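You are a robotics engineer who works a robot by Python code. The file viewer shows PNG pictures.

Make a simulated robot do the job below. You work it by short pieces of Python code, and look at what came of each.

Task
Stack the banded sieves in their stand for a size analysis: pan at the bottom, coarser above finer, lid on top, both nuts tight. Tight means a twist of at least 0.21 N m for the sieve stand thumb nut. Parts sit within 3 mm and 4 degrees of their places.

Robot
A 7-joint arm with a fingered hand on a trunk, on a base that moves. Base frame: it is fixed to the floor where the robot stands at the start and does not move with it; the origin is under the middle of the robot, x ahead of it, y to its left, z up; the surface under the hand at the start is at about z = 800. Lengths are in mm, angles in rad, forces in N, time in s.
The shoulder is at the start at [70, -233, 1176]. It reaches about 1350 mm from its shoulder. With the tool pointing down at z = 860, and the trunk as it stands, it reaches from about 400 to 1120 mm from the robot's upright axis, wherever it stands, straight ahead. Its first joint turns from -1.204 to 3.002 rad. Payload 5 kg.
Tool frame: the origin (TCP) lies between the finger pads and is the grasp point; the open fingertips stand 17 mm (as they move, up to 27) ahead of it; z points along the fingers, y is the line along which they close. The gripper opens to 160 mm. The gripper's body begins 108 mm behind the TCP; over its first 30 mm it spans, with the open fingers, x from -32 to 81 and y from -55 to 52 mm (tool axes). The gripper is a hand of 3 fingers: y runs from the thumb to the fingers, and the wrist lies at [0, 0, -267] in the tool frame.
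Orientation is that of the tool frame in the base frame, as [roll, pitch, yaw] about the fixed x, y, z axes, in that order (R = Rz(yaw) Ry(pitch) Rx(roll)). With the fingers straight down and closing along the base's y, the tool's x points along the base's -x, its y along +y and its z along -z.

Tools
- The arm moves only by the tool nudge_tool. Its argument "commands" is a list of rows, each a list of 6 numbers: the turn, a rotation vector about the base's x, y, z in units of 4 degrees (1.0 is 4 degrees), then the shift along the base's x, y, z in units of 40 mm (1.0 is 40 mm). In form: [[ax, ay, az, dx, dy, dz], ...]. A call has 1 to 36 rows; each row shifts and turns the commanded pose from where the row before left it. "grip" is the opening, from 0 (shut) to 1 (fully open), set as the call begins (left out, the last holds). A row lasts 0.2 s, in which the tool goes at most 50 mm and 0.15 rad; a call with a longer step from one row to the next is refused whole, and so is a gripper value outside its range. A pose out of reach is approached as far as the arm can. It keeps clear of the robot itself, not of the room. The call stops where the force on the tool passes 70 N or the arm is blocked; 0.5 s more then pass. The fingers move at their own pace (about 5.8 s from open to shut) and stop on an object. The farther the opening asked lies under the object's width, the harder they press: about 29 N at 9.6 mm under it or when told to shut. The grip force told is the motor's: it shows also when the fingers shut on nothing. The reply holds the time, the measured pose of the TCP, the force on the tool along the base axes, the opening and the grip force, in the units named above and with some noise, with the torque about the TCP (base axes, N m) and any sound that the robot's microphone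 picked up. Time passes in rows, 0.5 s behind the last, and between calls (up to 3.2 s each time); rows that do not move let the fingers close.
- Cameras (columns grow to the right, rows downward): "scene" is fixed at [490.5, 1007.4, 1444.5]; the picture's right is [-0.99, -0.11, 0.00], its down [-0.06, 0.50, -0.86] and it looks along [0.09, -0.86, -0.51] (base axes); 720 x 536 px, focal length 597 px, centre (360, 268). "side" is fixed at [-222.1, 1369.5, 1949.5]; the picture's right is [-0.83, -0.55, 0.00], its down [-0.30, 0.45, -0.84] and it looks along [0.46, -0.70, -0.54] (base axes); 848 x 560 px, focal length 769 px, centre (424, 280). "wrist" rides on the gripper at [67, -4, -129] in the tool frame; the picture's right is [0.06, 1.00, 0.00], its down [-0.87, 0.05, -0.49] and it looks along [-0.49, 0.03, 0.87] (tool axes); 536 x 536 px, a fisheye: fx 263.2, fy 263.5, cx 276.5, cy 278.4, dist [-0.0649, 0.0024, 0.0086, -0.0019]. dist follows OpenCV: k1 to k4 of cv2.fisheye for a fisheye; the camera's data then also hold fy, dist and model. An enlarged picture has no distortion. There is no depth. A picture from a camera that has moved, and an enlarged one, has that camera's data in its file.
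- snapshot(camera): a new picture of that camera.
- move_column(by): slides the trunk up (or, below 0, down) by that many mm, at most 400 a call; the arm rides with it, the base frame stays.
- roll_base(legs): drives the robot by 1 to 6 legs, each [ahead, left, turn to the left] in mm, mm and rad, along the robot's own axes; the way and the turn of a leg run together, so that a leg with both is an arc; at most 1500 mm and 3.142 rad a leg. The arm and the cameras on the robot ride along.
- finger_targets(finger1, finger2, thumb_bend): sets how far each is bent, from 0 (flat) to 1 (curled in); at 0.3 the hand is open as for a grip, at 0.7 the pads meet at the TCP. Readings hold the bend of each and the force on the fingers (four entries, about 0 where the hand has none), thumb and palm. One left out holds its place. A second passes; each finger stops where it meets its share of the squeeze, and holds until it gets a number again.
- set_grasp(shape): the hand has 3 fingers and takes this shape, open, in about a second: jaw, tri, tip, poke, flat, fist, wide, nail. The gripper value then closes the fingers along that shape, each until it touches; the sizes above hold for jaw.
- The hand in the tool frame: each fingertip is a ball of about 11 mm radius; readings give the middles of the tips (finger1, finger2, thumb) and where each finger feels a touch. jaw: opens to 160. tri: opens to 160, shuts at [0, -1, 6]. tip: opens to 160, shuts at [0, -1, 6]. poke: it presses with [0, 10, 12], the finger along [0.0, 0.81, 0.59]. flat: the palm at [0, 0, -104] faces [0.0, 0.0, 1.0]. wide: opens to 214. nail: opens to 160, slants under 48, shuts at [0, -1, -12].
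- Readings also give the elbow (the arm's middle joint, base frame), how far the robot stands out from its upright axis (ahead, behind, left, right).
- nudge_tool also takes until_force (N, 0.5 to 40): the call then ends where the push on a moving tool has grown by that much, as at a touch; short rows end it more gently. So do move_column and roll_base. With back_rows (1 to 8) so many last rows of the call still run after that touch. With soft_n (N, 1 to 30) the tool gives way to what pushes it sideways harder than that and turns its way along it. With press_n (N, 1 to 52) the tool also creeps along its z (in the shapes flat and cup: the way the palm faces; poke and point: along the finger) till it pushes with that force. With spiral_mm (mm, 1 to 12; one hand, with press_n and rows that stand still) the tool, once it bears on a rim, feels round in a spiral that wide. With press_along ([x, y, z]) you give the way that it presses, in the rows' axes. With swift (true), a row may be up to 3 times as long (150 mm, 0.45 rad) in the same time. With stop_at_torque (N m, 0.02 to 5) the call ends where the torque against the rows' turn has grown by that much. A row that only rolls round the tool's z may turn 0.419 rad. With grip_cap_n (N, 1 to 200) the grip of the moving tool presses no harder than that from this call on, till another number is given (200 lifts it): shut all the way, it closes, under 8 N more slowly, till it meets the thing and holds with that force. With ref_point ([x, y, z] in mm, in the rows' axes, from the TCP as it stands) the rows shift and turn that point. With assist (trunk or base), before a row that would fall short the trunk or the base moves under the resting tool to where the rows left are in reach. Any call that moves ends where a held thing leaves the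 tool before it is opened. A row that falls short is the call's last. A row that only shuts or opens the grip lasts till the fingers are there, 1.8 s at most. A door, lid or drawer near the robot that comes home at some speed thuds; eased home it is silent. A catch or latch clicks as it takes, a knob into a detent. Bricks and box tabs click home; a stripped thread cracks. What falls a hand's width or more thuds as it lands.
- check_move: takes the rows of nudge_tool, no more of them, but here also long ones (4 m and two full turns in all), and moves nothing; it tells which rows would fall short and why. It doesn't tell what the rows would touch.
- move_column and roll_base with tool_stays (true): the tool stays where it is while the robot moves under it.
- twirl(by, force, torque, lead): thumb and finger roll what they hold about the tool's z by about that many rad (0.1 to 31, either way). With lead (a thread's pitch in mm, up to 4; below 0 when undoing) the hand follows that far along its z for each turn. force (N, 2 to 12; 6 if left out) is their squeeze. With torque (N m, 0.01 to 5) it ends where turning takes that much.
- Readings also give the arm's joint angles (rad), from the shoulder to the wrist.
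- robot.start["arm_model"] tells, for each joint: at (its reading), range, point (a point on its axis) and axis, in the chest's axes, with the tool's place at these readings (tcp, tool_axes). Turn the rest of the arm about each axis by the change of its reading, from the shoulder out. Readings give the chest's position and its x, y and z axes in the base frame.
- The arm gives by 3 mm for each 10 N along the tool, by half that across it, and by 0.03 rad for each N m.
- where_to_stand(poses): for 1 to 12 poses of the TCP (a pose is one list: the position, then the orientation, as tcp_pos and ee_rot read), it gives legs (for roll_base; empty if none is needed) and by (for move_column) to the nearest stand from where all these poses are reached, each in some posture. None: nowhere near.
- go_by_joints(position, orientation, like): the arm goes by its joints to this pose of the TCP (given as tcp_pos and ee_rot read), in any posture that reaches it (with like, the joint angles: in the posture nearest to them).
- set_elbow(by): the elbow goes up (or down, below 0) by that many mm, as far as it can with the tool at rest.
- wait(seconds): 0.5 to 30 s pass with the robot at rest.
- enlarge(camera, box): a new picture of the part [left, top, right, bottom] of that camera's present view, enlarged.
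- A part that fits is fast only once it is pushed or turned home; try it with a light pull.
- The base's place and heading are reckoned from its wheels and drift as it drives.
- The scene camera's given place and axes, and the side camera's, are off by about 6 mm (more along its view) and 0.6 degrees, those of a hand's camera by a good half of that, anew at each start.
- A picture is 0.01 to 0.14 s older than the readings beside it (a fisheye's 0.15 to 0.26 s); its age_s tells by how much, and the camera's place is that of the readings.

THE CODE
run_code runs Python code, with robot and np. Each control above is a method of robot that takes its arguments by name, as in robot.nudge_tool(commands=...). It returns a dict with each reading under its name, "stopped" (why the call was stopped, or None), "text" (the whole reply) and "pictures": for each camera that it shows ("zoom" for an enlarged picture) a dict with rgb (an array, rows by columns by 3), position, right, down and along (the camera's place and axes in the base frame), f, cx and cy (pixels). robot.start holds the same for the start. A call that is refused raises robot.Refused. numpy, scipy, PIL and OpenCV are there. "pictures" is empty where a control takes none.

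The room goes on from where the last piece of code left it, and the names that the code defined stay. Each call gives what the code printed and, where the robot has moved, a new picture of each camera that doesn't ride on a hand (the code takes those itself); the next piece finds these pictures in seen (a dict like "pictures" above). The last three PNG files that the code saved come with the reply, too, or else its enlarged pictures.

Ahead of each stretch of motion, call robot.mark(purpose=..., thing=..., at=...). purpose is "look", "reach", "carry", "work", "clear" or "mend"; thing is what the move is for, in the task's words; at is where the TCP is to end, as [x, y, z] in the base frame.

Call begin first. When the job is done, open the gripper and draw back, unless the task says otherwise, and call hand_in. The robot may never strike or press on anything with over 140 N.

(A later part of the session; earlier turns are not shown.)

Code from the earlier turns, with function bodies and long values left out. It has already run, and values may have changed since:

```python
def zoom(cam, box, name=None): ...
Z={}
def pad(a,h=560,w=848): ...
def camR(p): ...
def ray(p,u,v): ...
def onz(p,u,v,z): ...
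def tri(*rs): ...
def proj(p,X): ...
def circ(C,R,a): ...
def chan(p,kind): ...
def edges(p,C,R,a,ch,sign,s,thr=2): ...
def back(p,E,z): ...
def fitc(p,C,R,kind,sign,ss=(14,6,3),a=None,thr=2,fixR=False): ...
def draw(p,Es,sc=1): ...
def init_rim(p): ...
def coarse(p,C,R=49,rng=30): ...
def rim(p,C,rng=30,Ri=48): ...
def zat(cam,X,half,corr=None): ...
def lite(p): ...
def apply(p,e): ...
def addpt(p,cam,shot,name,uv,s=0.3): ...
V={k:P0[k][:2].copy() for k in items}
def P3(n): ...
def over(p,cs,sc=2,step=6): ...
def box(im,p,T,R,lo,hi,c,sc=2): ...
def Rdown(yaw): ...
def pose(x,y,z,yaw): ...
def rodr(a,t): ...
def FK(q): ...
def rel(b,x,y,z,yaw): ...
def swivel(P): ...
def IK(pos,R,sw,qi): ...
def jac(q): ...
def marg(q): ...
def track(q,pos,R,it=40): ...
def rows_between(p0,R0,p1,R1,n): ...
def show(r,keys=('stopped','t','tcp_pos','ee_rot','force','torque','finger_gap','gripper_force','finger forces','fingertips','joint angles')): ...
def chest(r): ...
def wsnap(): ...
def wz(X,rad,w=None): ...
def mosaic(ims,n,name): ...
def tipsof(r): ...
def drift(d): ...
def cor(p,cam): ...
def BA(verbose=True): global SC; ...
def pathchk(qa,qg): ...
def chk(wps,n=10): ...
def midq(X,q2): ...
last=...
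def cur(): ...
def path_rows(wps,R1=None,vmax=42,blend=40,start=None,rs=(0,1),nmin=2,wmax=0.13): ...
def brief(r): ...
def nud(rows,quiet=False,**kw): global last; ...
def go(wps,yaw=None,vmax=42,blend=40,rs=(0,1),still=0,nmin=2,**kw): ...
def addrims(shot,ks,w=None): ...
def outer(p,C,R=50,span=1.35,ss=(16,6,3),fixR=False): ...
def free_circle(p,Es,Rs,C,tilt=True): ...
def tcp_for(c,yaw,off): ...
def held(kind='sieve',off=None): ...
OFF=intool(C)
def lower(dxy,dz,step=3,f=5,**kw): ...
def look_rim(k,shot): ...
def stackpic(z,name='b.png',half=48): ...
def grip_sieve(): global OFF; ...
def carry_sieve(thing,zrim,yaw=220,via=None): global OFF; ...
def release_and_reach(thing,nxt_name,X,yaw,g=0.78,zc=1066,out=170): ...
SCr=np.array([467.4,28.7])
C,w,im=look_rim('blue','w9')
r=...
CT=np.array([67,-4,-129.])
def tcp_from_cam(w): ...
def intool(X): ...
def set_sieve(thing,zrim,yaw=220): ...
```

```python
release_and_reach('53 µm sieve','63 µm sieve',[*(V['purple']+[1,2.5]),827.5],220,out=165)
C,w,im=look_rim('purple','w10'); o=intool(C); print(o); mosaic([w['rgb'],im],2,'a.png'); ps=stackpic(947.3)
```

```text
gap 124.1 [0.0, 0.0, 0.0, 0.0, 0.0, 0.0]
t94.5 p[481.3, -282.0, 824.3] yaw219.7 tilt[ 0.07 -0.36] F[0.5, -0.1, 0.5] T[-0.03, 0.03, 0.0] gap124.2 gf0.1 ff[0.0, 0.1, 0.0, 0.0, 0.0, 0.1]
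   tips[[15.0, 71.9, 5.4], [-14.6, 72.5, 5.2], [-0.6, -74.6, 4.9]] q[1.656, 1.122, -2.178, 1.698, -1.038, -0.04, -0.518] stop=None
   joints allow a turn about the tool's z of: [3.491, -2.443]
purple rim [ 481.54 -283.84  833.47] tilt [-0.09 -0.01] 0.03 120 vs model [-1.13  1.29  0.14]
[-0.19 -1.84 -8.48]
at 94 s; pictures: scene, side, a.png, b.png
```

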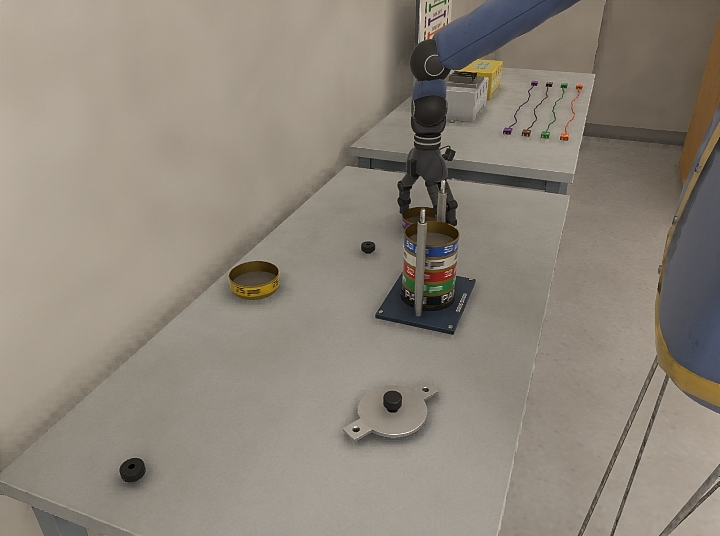

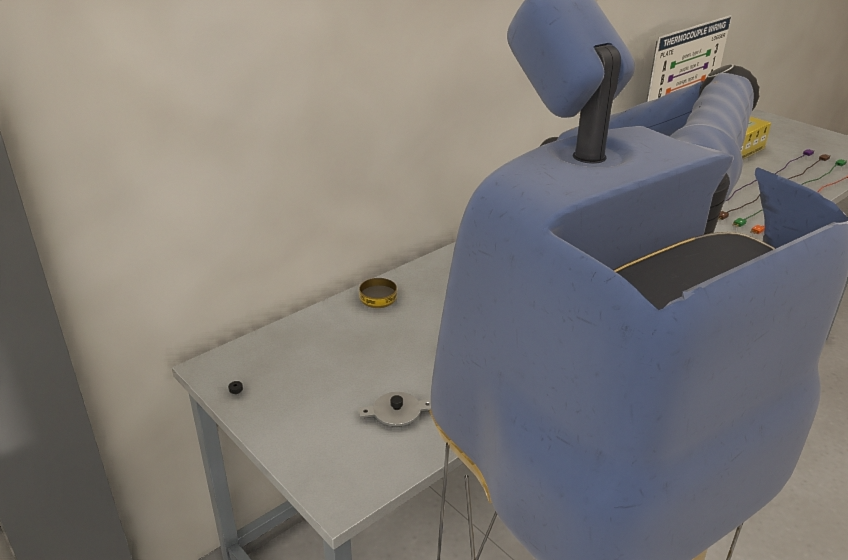

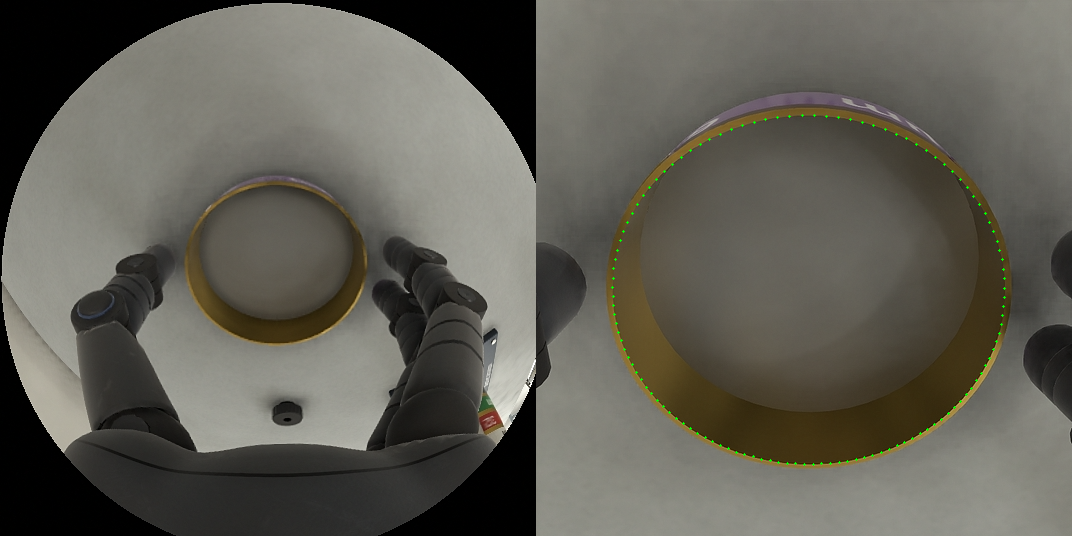

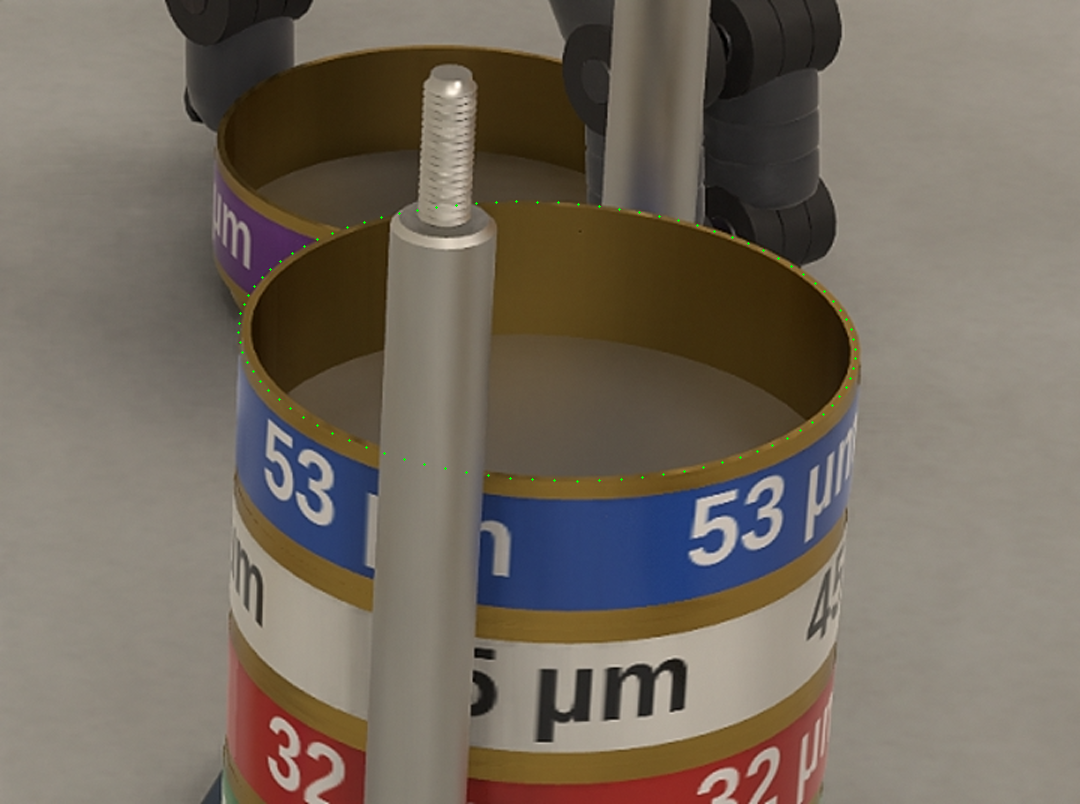

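```python
SCr=np.array([467.6,29.0])
set_sieve('63 µm sieve',973.3)
# where is the wall behind the yellow sieve
print('yellow to far table edge',860.7+2.5-(V['yellow'][0]*.965-V['yellow'][1]*.261))
```

```text
t96.2 p[481.4, -281.6, 824.3] yaw219.7 tilt[ 0.16 -0.28] F[-0.3, 0.9, 0.1] T[0.04, -0.01, 0.01] gap89.6 gf15.3 ff[8.6, 8.3, 0.0, 0.1, 16.8, 0.1]
   tips[[15.5, 53.2, 6.4], [-15.1, 51.9, 6.0], [-0.3, -61.4, 5.3]] q[1.656, 1.122, -2.18, 1.698, -1.037, -0.04, -0.518] stop=None
   mean force: [-0.24, -0.14, 0.07]
   touch: [[12.5, 45.9, 5.5], [-11.4, 43.6, 6.8], [0.4, -52.3, 4.9]]
   joints allow a turn about the tool's z of: [3.491, -2.443]
held rim [ 482.08 -284.62  834.81] tilt [ 0.05 -0.05] sd 0.03 111 tool [ 0.25 -3.09 -9.78]
t100.1 p[468.0, 30.6, 981.4] yaw220.4 tilt[ 0.02 -0.11] F[-0.5, -0.1, -1.0] T[0.01, 0.02, 0.01] gap88.9 gf12.7 ff[6.8, 6.7, 0.1, 0.0, 13.4, 0.1]
   tips[[15.5, 53.2, 6.4], [-15.1, 51.9, 6.0], [-0.3, -61.4, 5.3]] q[1.871, 0.906, -2.133, 2.313, -1.213, -0.08, 0.257] stop=None
   touch: [[11.9, 45.7, 6.3], [-11.6, 44.4, 6.1], [-0.7, -51.4, 5.4]]
   joints allow a turn about the tool's z of: [2.793, -3.142]
held rim [469.66  28.04 991.39] tilt [0.17 0.1 ] sd 0.06 113 tool [  0.09  -3.45 -10.06]
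err [ 2.06 -0.96]
err avg [ 2.31 -1.02]
t101.5 p[467.3, 31.6, 964.6] yaw220.4 tilt[ 0.02 -0.11] F[0.0, 0.2, 1.1] T[-0.01, -0.03, -0.01] gap88.9 gf12.4 ff[6.9, 6.9, 0.0, 0.0, 13.4, 0.0]
   tips[[15.5, 53.2, 6.4], [-15.1, 51.9, 6.0], [-0.3, -61.4, 5.3]] q[1.841, 0.902, -2.136, 2.302, -1.201, -0.11, 0.25] stop=None
   touch: [[12.2, 46.2, 5.9], [-11.7, 43.8, 5.9], [-0.1, -51.6, 4.9]]
   joints allow a turn about the tool's z of: [2.793, -3.142]
held rim [468.66  28.66 973.69] tilt [0.09 0.15] sd 0.05 113 tool [  0.06  -3.58 -10.06]
seat dz 0.3878347421734816
yellow to far table edge 80.24283608032363
at 102 s; pictures: scene, side, a.png, b.png
```

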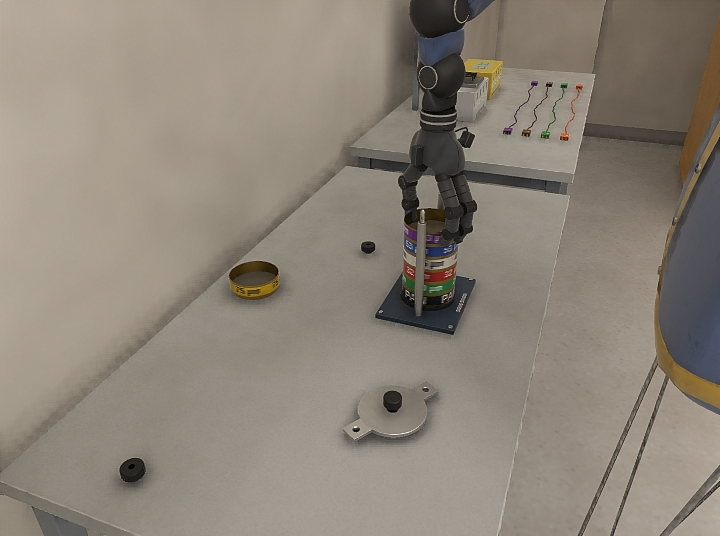

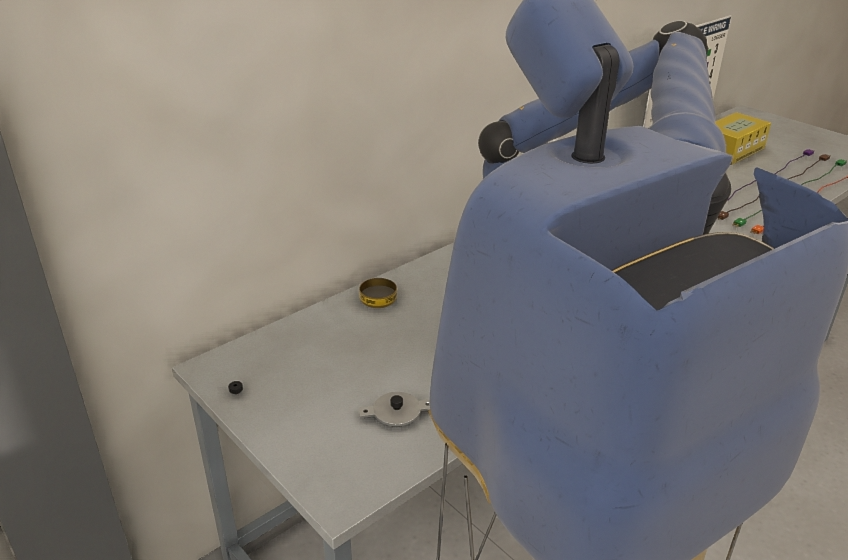

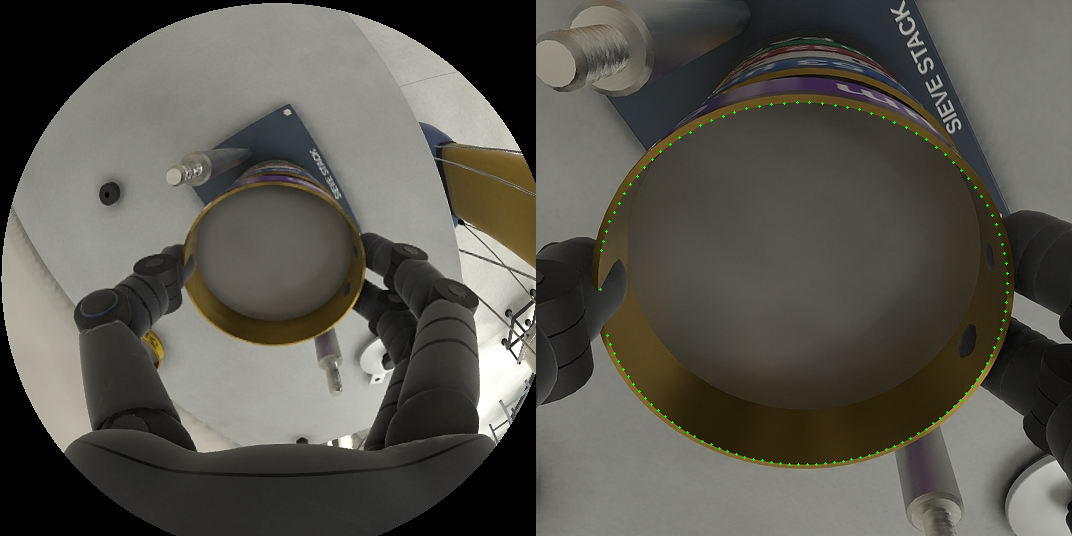

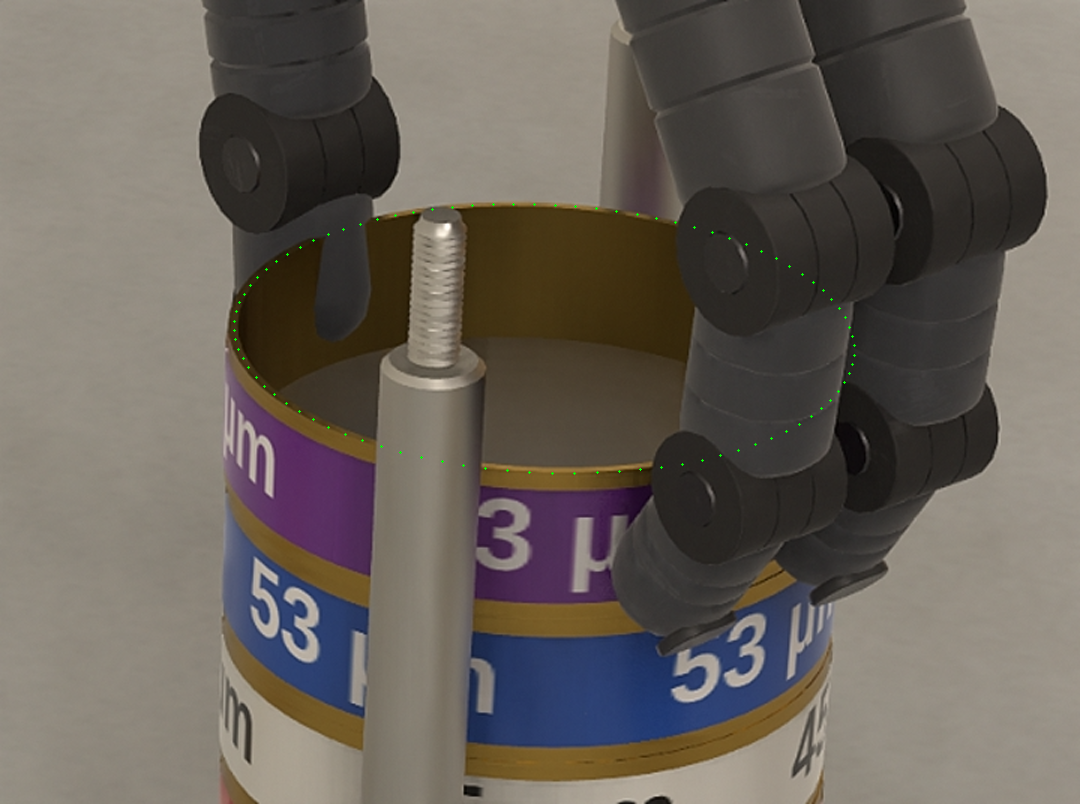

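```python
release_and_reach('63 µm sieve','75 µm sieve',[*(V['yellow']+[0.5,1.5]),828],180,out=150)
C,w,im=look_rim('yellow','w11'); o=intool(C); print(o); mosaic([w['rgb'],im],2,'a.png'); ps=stackpic(973.3)
```

```text
gap 124.6 [0.0, 0.0, 0.1, 0.0, 0.1, 0.0]
t106.7 p[816.4, 17.4, 828.6] yaw180.0 tilt[0.11 0.26] F[-0.4, 0.0, -0.4] T[0.02, 0.03, 0.03] gap124.6 gf0.1 ff[0.0, 0.0, 0.1, 0.0, 0.1, 0.0]
   tips[[15.2, 73.0, 6.0], [-15.3, 72.6, 7.0], [-0.5, -74.0, 4.9]] q[1.562, 0.419, -2.051, 1.353, -1.091, 0.089, 0.581] stop=None
   joints allow a turn about the tool's z of: [2.618, -3.84]
yellow rim [814.11  14.82 830.07] tilt [-0.15  0.05] 0.03 120 vs model [-1.46 -0.74 -3.26]
[ 0.15 -3.62 -2.54]
at 107 s; pictures: scene, side, a.png, b.png
```

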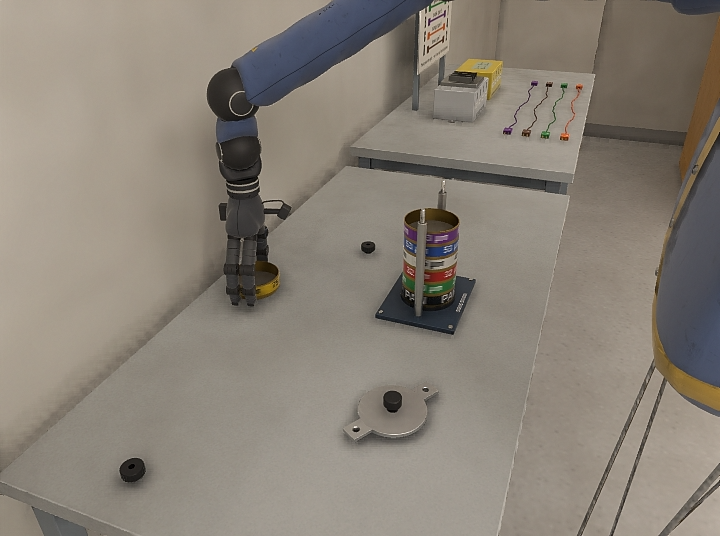

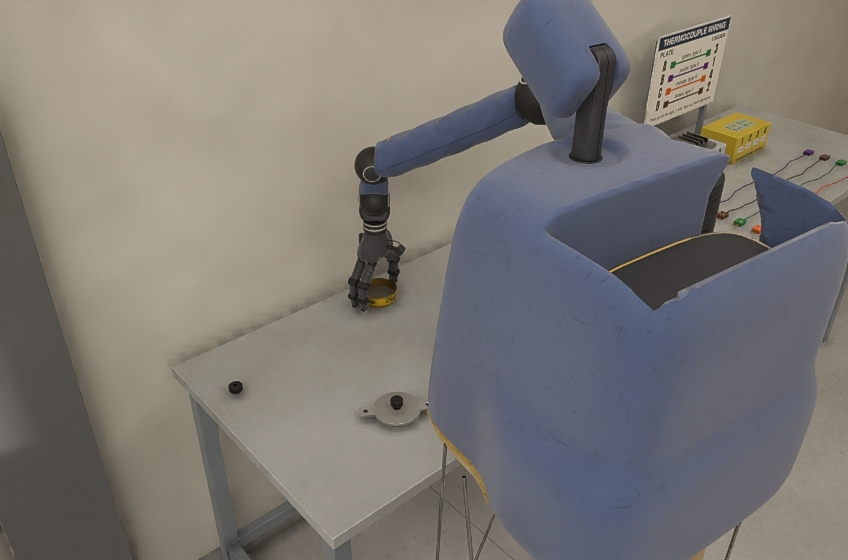

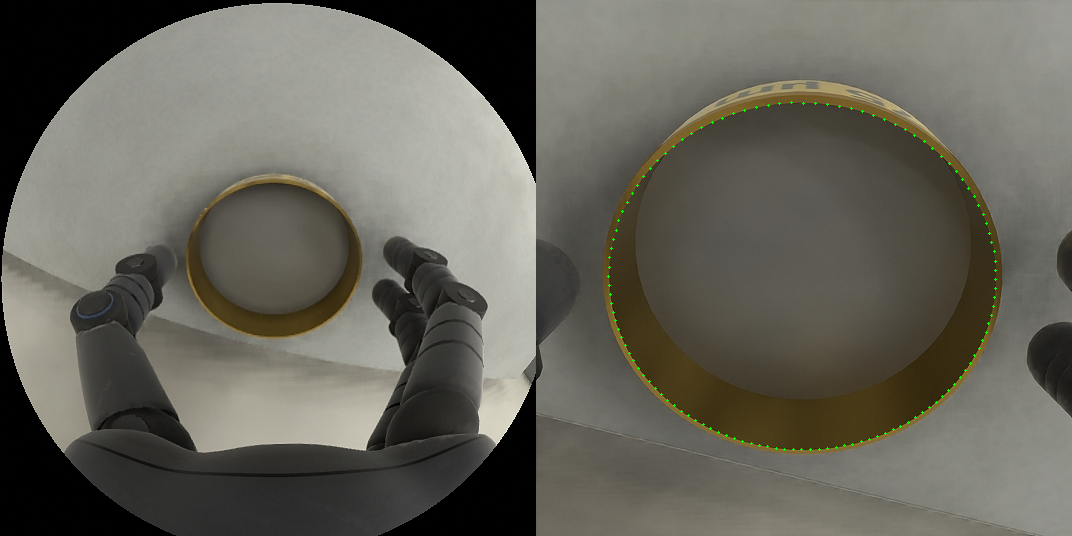

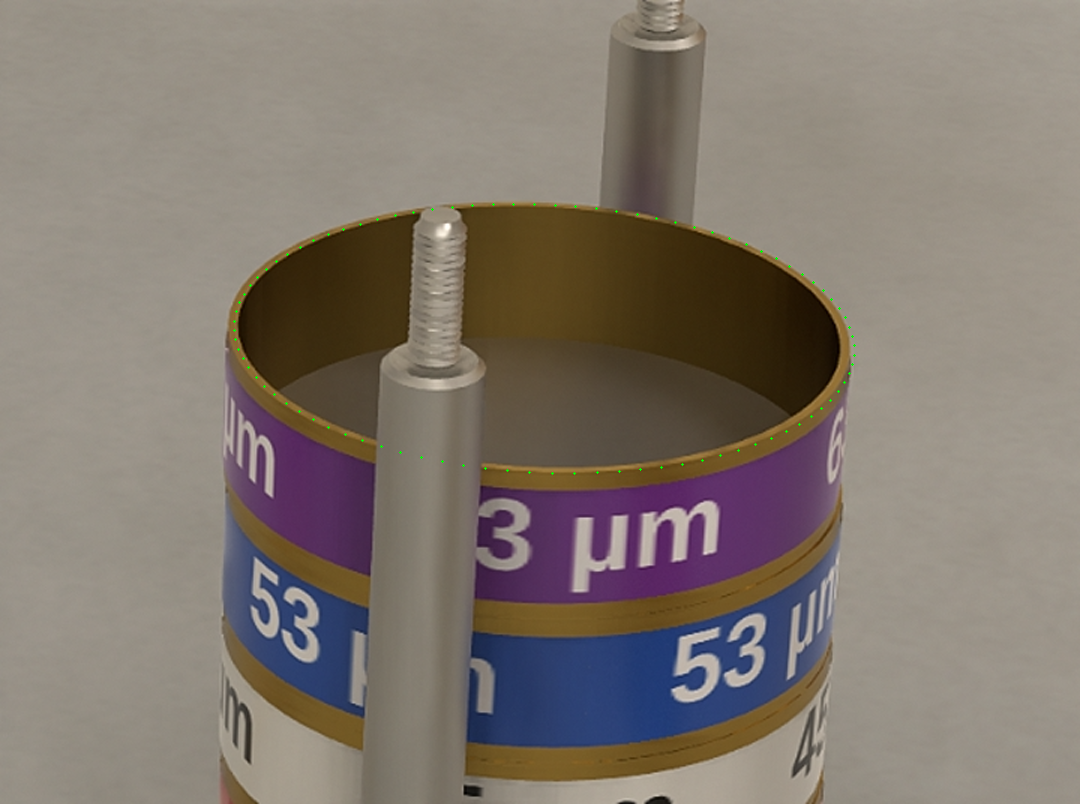

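```python
def grip_sieve():
    global OFF
    nud([[0,0,0,0,-1.5/40,-3.5/40]]+[[0]*6]*4,grip=0.53)
    assert 83<last['finger_gap']<96 and last['finger forces'][4]>5
    C,w,im=held(off=[0,-2,-6.5]); OFF=intool(C); return w,im
SCr=np.array([467.5,28.9])
set_sieve('75 µm sieve',999.3)
w=wsnap(); ims=[]
for k in ('studR','studL'):
    Z['w12',k]=p=wz(P3(k)+[.5,1.5,1.5],10,w); ims.append(over(cor(p,'wrist'),[(P3(k)+[.5,1.5,1.5],3),(P3(k)+[.5,1.5,1.5-24],8)],1,15))
mosaic(ims,2,'c.png')
```

```text
t108.1 p[815.3, 17.0, 825.3] yaw179.9 tilt[0.23 0.26] F[-0.4, -1.0, -0.2] T[0.04, 0.02, -0.03] gap89.1 gf16.7 ff[9.4, 8.9, 0.0, 0.0, 18.0, 0.1]
   tips[[15.0, 52.0, 6.3], [-15.6, 51.9, 6.5], [0.4, -61.1, 4.5]] q[1.559, 0.421, -2.053, 1.347, -1.086, 0.087, 0.576] stop=None
   mean force: [-0.13, 0.03, 0.04]
   touch: [[13.8, 45.3, 5.6], [-12.8, 44.0, 6.2], [1.5, -52.6, 4.6]]
   joints allow a turn about the tool's z of: [2.618, -3.84]
held rim [815.49  14.52 834.37] tilt [-0.02 -0.04] sd 0.03 117 tool [ -0.01  -3.45 -10.2 ]
t112.1 p[464.7, 30.0, 1004.6] yaw220.2 tilt[ 0.05 -0.23] F[-0.6, 0.0, -1.4] T[-0.03, 0.01, 0.02] gap89.2 gf13.4 ff[7.7, 7.1, 0.0, 0.0, 14.4, 0.0]
   tips[[15.4, 51.8, 6.2], [-15.6, 51.9, 6.5], [0.1, -62.4, 4.4]] q[1.918, 0.911, -2.129, 2.334, -1.23, -0.044, 0.278] stop=None
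   touch: [[14.2, 44.6, 5.7], [-12.9, 44.3, 6.3], [2.1, -53.6, 4.9]]
   joints allow a turn about the tool's z of: [2.618, -3.316]
held rim [ 466.33   27.88 1013.44] tilt [-0.26  0.43] sd 0.05 113 tool [ -0.23  -3.52 -10.68]
err [-1.17 -1.02]
err avg [-0.76 -1.21]
t113.9 p[466.3, 31.1, 990.8] yaw220.2 tilt[ 0.05 -0.15] F[-0.1, -0.4, -0.6] T[0.04, 0.0, -0.02] gap88.9 gf13.0 ff[7.6, 7.3, 0.0, 0.0, 14.9, 0.0]
   tips[[15.4, 51.8, 6.2], [-15.6, 51.9, 6.5], [0.1, -62.4, 4.4]] q[1.892, 0.908, -2.133, 2.325, -1.22, -0.066, 0.271] stop=stopped in row 6: the force on the tool changed by as much as was asked; the commanded pose now lies on the row's line, as far along as the tool got
   touch: [[14.1, 44.0, 6.2], [-13.0, 44.0, 5.6], [2.4, -53.3, 5.6]]
   joints allow a turn about the tool's z of: [2.618, -3.142]
   stopped in row 6: the force on the tool changed by as much as was asked; the commanded pose now lies on the row's line, as far along as the tool got
held rim [ 467.39   29.37 1000.41] tilt [0.   0.14] sd 0.04 113 tool [  0.1   -3.35 -10.68]
seat dz 1.1080095326386754
at 114 s; pictures: scene, side, a.png, b.png, c.png
```

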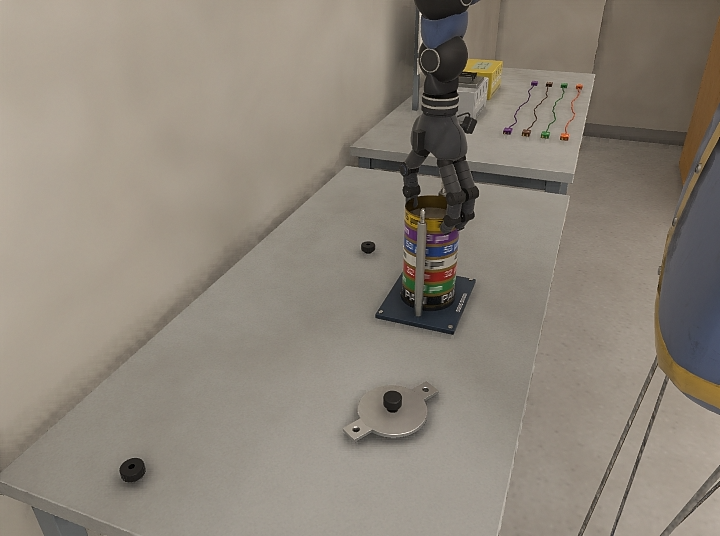

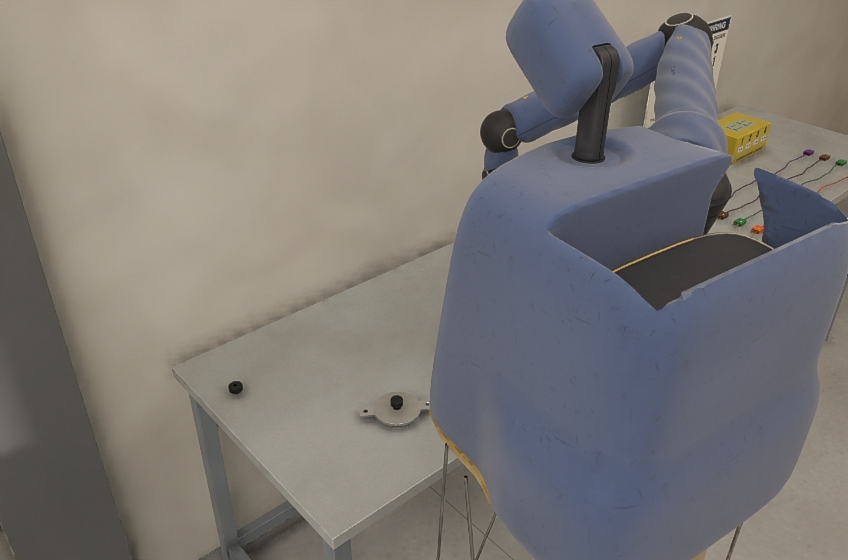

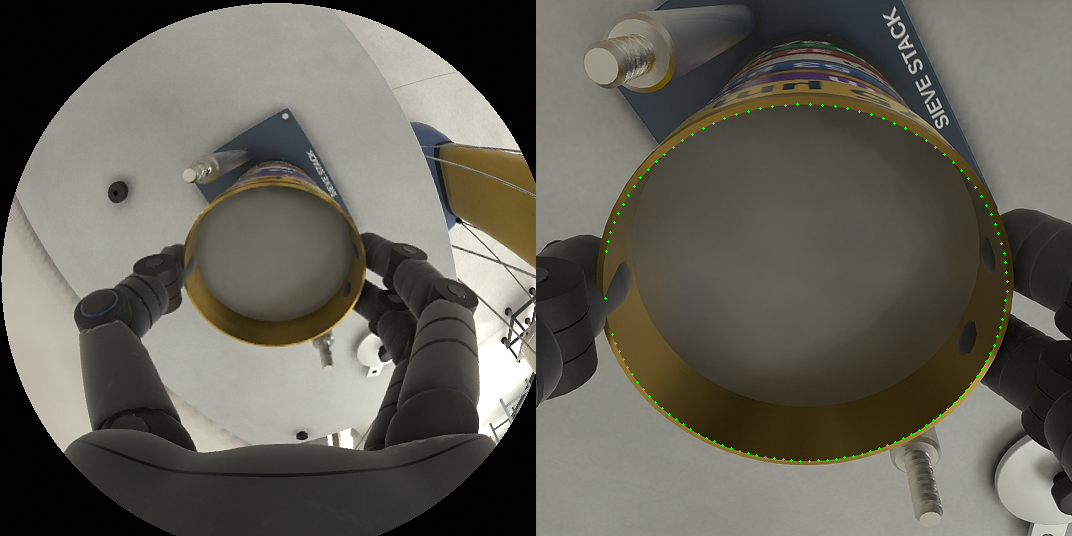

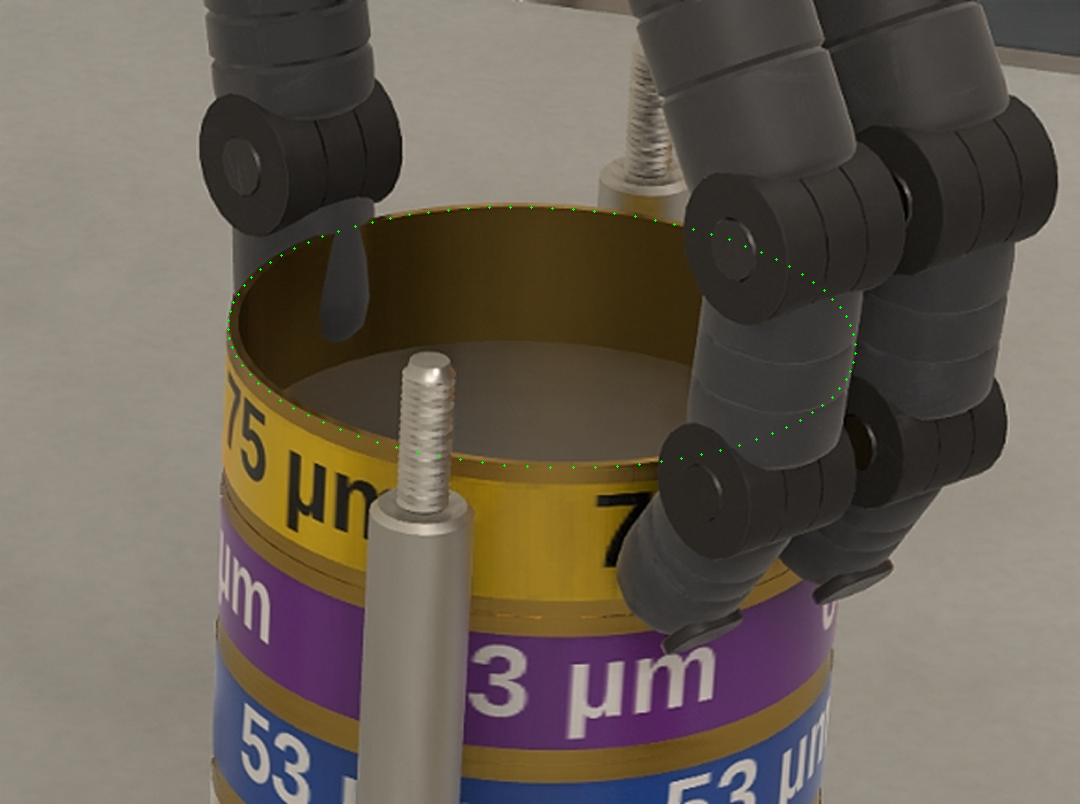

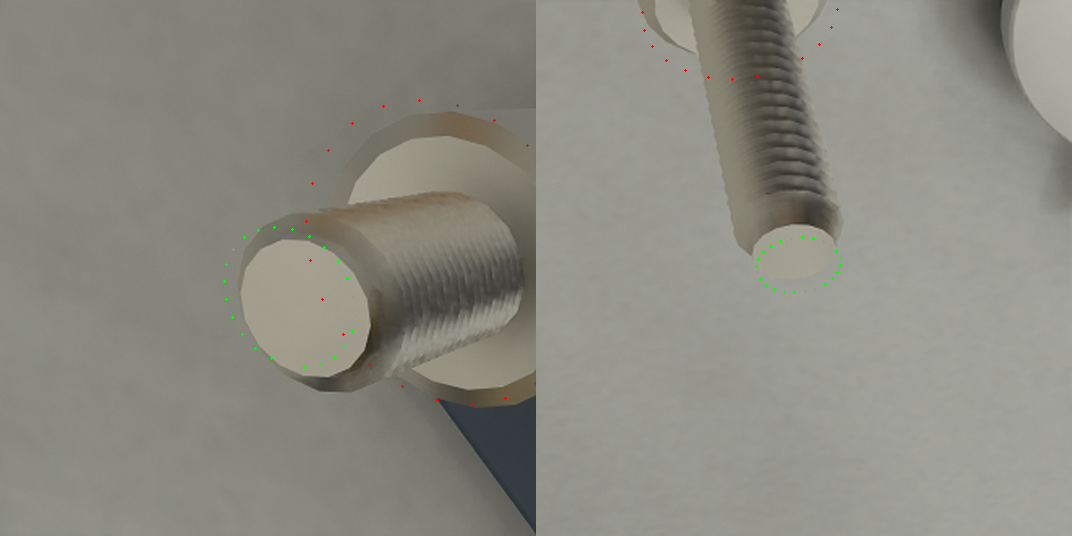

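```python
from scipy.optimize import brentq
def two_pts(pR,uvR,pL,uvL,D=136.0,z0=1024):
    f=lambda z:np.linalg.norm(onz(pR,*uvR,z)-onz(pL,*uvL,z))-D
    z=brentq(f,z0-40,z0+40); a,b=onz(pR,*uvR,z),onz(pL,*uvL,z); return a,b,np.degrees(np.arctan2(*(b-a)[1::-1]))
sR,sL,ang=two_pts(cor(Z['w12','studR'],'wrist'),(305,308),cor(Z['w12','studL'],'wrist'),(794.5-536,251)); print(sR,sL,ang,(sR+sL)/2)
d2=V['h1']-V['h2']; LA=np.degrees(np.arctan2(d2[1],d2[0])); print('lid angle',LA,P3('knob'))
p0=cur()[0]; X=np.array([*(V['knob']+[0,1]),868]); u=(X-p0)[:2];u/=np.linalg.norm(u); R=Rdown(LA+180)
t=chk([([*p0[:2],1060],R),([*(p0[:2]+u*150),1060],R),(X,R),(X-[0,0,34],R),([*(p0[:2]+u*170),1080],Rdown(255)),([*p0[:2],1070],Rdown(255)),([*p0[:2],1025],Rdown(255))],5); print(t)
if t.startswith('every'):
    robot.mark(purpose='clear',thing='75 µm sieve',at=[*p0[:2].tolist(),1058])
    nud([[0]*6]+path_rows([[*p0[:2],1058]],Rdown(220)),grip=0.76)
    robot.mark(purpose='reach',thing='lid',at=[*X[:2].tolist(),836])
    go([[*(p0[:2]+u*170),1060],[*(X[:2]-u*5),X[2]+45],X],LA+180,blend=[50,35],grip=0.33,vmax=36)
    w=wsnap(); ims=[w['rgb']]
    for k,rad in (('knob',20),('h1',12),('h2',12)):
        Z['w13',k]=p=wz(P3(k),rad,w); ims.append(over(cor(p,'wrist'),[(P3(k),14 if k=='knob' else 5)],1,15))
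    mosaic(ims,2,'a.png'); ps=stackpic(999.3)
```

```text
[ 450.22  -36.52 1023.98] [ 485.17   94.91 1023.98] 75.10553502691246 [ 467.7    29.19 1023.98]
lid angle 43.866071172840854 [515.96 348.58 836.48]
every row is in reach
t116.0 p[467.6, 31.7, 1056.9] yaw219.9 tilt[ 0.21 -0.17] F[-0.2, 1.2, -0.6] T[-0.02, 0.0, 0.0] gap121.8 gf0.1 ff[0.0, 0.0, 0.0, 0.0, 0.0, 0.0]
   tips[[14.7, 70.8, 6.2], [-14.7, 71.4, 7.0], [-0.1, -73.0, 4.9]] q[1.997, 0.922, -2.084, 2.356, -1.281, 0.056, 0.304] stop=None
   joints allow a turn about the tool's z of: [2.618, -3.316]
t119.3 p[515.4, 348.7, 867.5] yaw224.0 tilt[-0.31 -0.17] F[0.5, 0.5, -0.8] T[0.02, -0.03, 0.02] gap53.2 gf0.1 ff[0.0, 0.1, 0.0, 0.0, 0.0, 0.0]
   tips[[15.0, 36.5, 5.6], [-14.9, 36.1, 5.5], [-0.1, -38.2, 5.5]] q[1.606, 0.197, -2.077, 2.185, -1.141, -0.248, 0.777] stop=None
   joints allow a turn about the tool's z of: [2.269, -3.84]
at 119 s; pictures: scene, side, a.png, b.png
```

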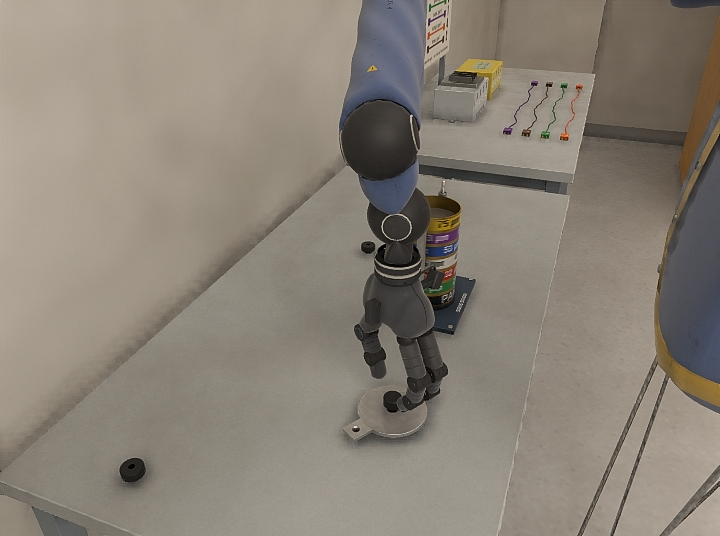

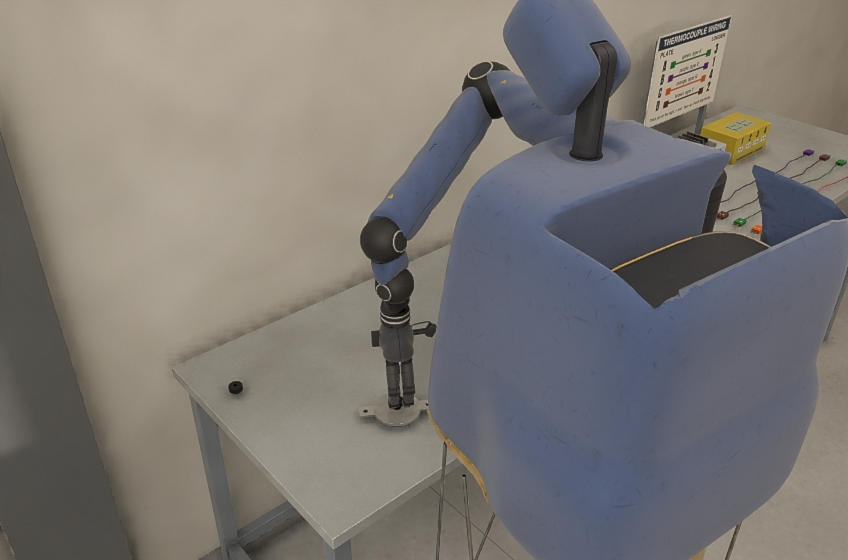

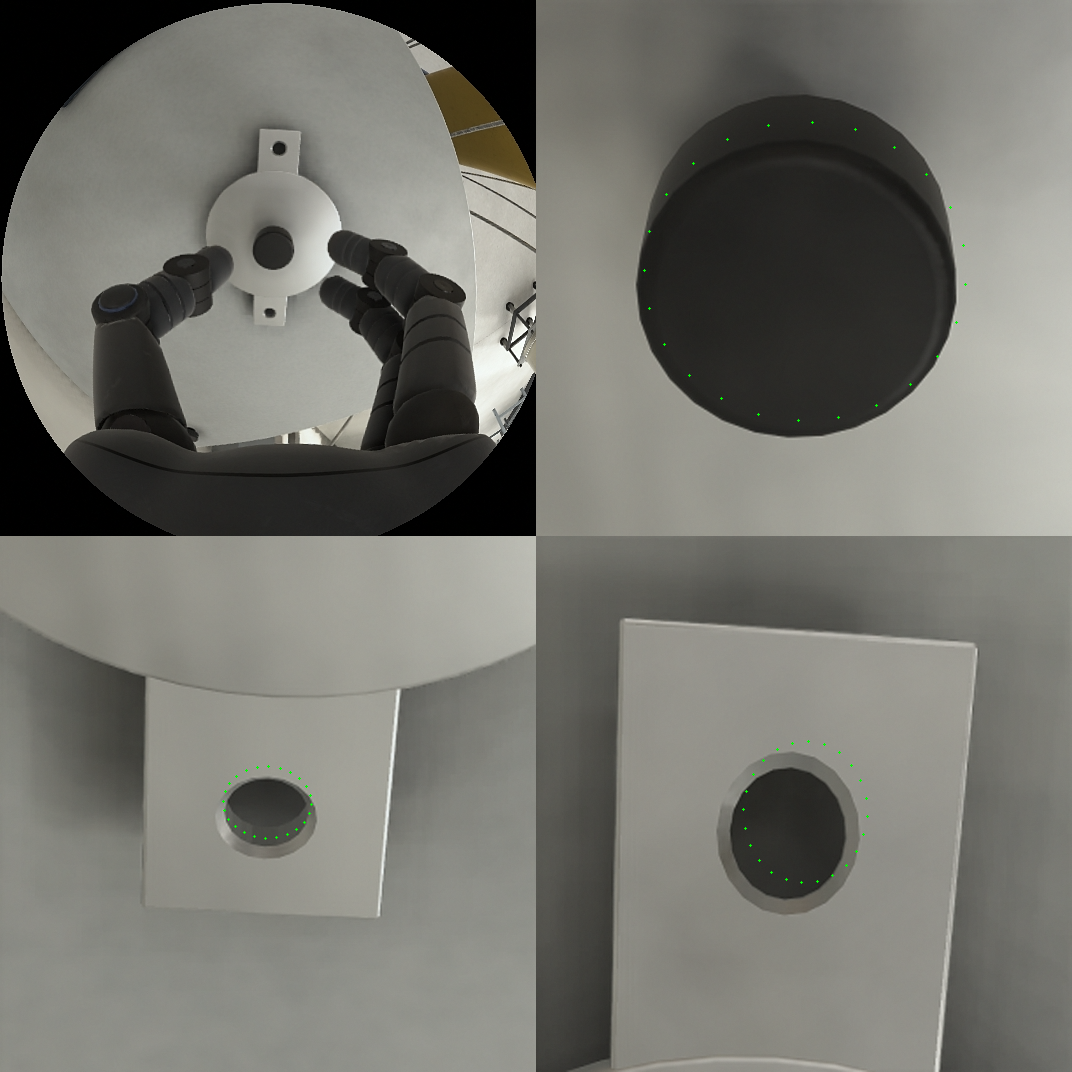

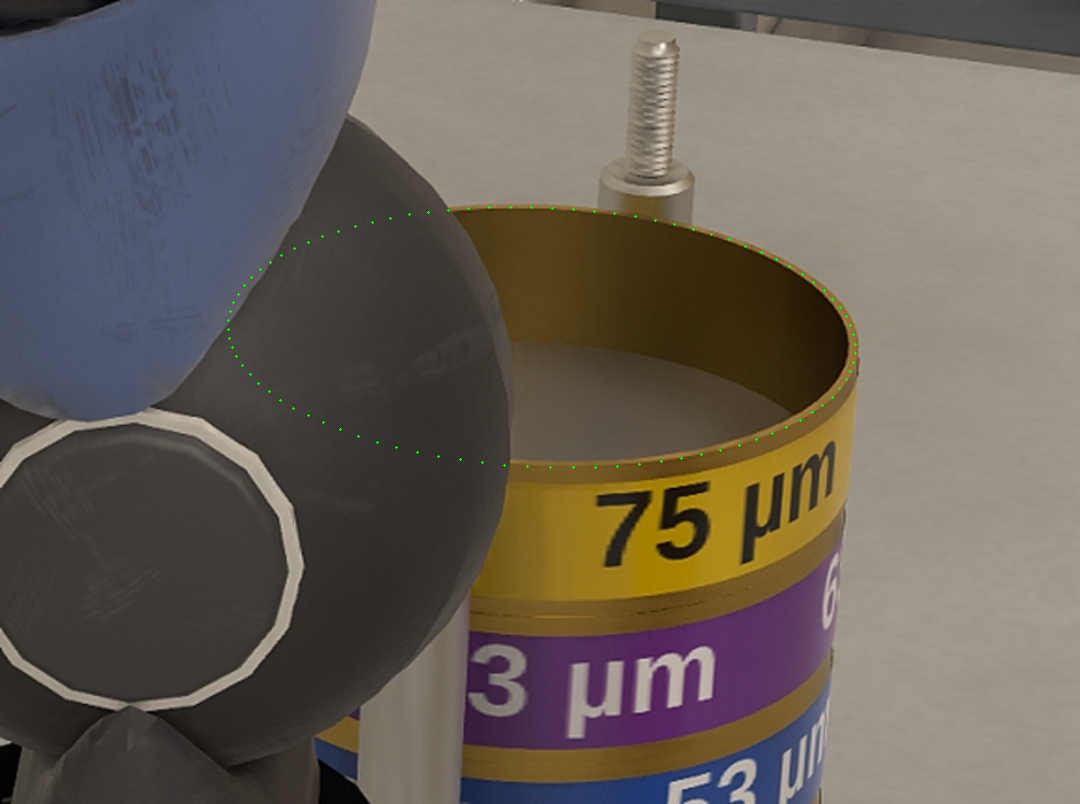

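```python
hR,hL,ang=two_pts(cor(Z['w13','h2'],'wrist'),(789-536,833-536),cor(Z['w13','h1'],'wrist'),(267,817-536),z0=813); LC=(hR+hL)/2; print(hR,hL,ang,LC,intool(LC))
o=intool(LC); p0,R0=cur(); T=p0+R0.apply(o)-Rdown(ang+180).apply([0,1,22.5]); print(T)
go([T],ang+180,vmax=14)
nud([[0]*6],grip=0.05)
def lidpics(shot,off=(0,0,22.5),rad=11):
    w=wsnap(); t=tcp_from_cam(w); R=cur()[1]; ims=[w['rgb']]
    for k,s in (('hR',1),('hL',-1)):
        X=t+R.apply(np.array(off)+[68*s,0,0]); Z[shot,k]=p=wz(X,rad,w); ims.append(p['rgb'])
    return ims
mosaic(lidpics('w14'),3,'a.png')
mosaic([pad(zat('scene',P3('knob'),60,cor)['rgb']),zat('side',P3('knob'),45,cor)['rgb']],2,'b.png')
```

```text
[468.71 301.48 814.28] [565.86 396.66 814.28] 44.4126674165811 [517.28 349.07 814.28] [-2.45 -4.07 53.81]
[520.4  346.6  836.17]
t120.5 p[518.3, 347.2, 839.4] yaw224.1 tilt[-0.1   0.35] F[-0.2, -0.4, -0.1] T[-0.01, 0.03, 0.02] gap53.2 gf0.1 ff[0.0, 0.0, 0.0, 0.0, 0.1, 0.1]
   tips[[15.0, 36.5, 5.6], [-14.9, 36.1, 5.5], [-0.1, -38.2, 5.5]] q[1.56, 0.208, -2.1, 2.145, -1.115, -0.29, 0.726] stop=None
   joints allow a turn about the tool's z of: [2.269, -3.84]
t121.8 p[518.1, 347.2, 839.3] yaw224.1 tilt[-0.02  0.43] F[1.7, 0.0, 0.4] T[0.01, 0.0, -0.01] gap19.2 gf18.0 ff[7.1, 6.6, 0.0, 0.1, 14.1, 0.1]
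   tips[[14.2, 19.1, 6.2], [-15.1, 16.9, 6.0], [1.0, -19.5, 4.0]] q[1.56, 0.208, -2.1, 2.145, -1.115, -0.29, 0.726] stop=None
   mean force: [-0.09, -0.13, 0.25]
   touch: [[10.3, 13.7, 5.8], [-9.3, 11.7, 5.2], [0.7, -9.6, 4.4]]
   joints allow a turn about the tool's z of: [2.269, -3.84]
at 122 s; pictures: scene, side, a.png, b.png
```

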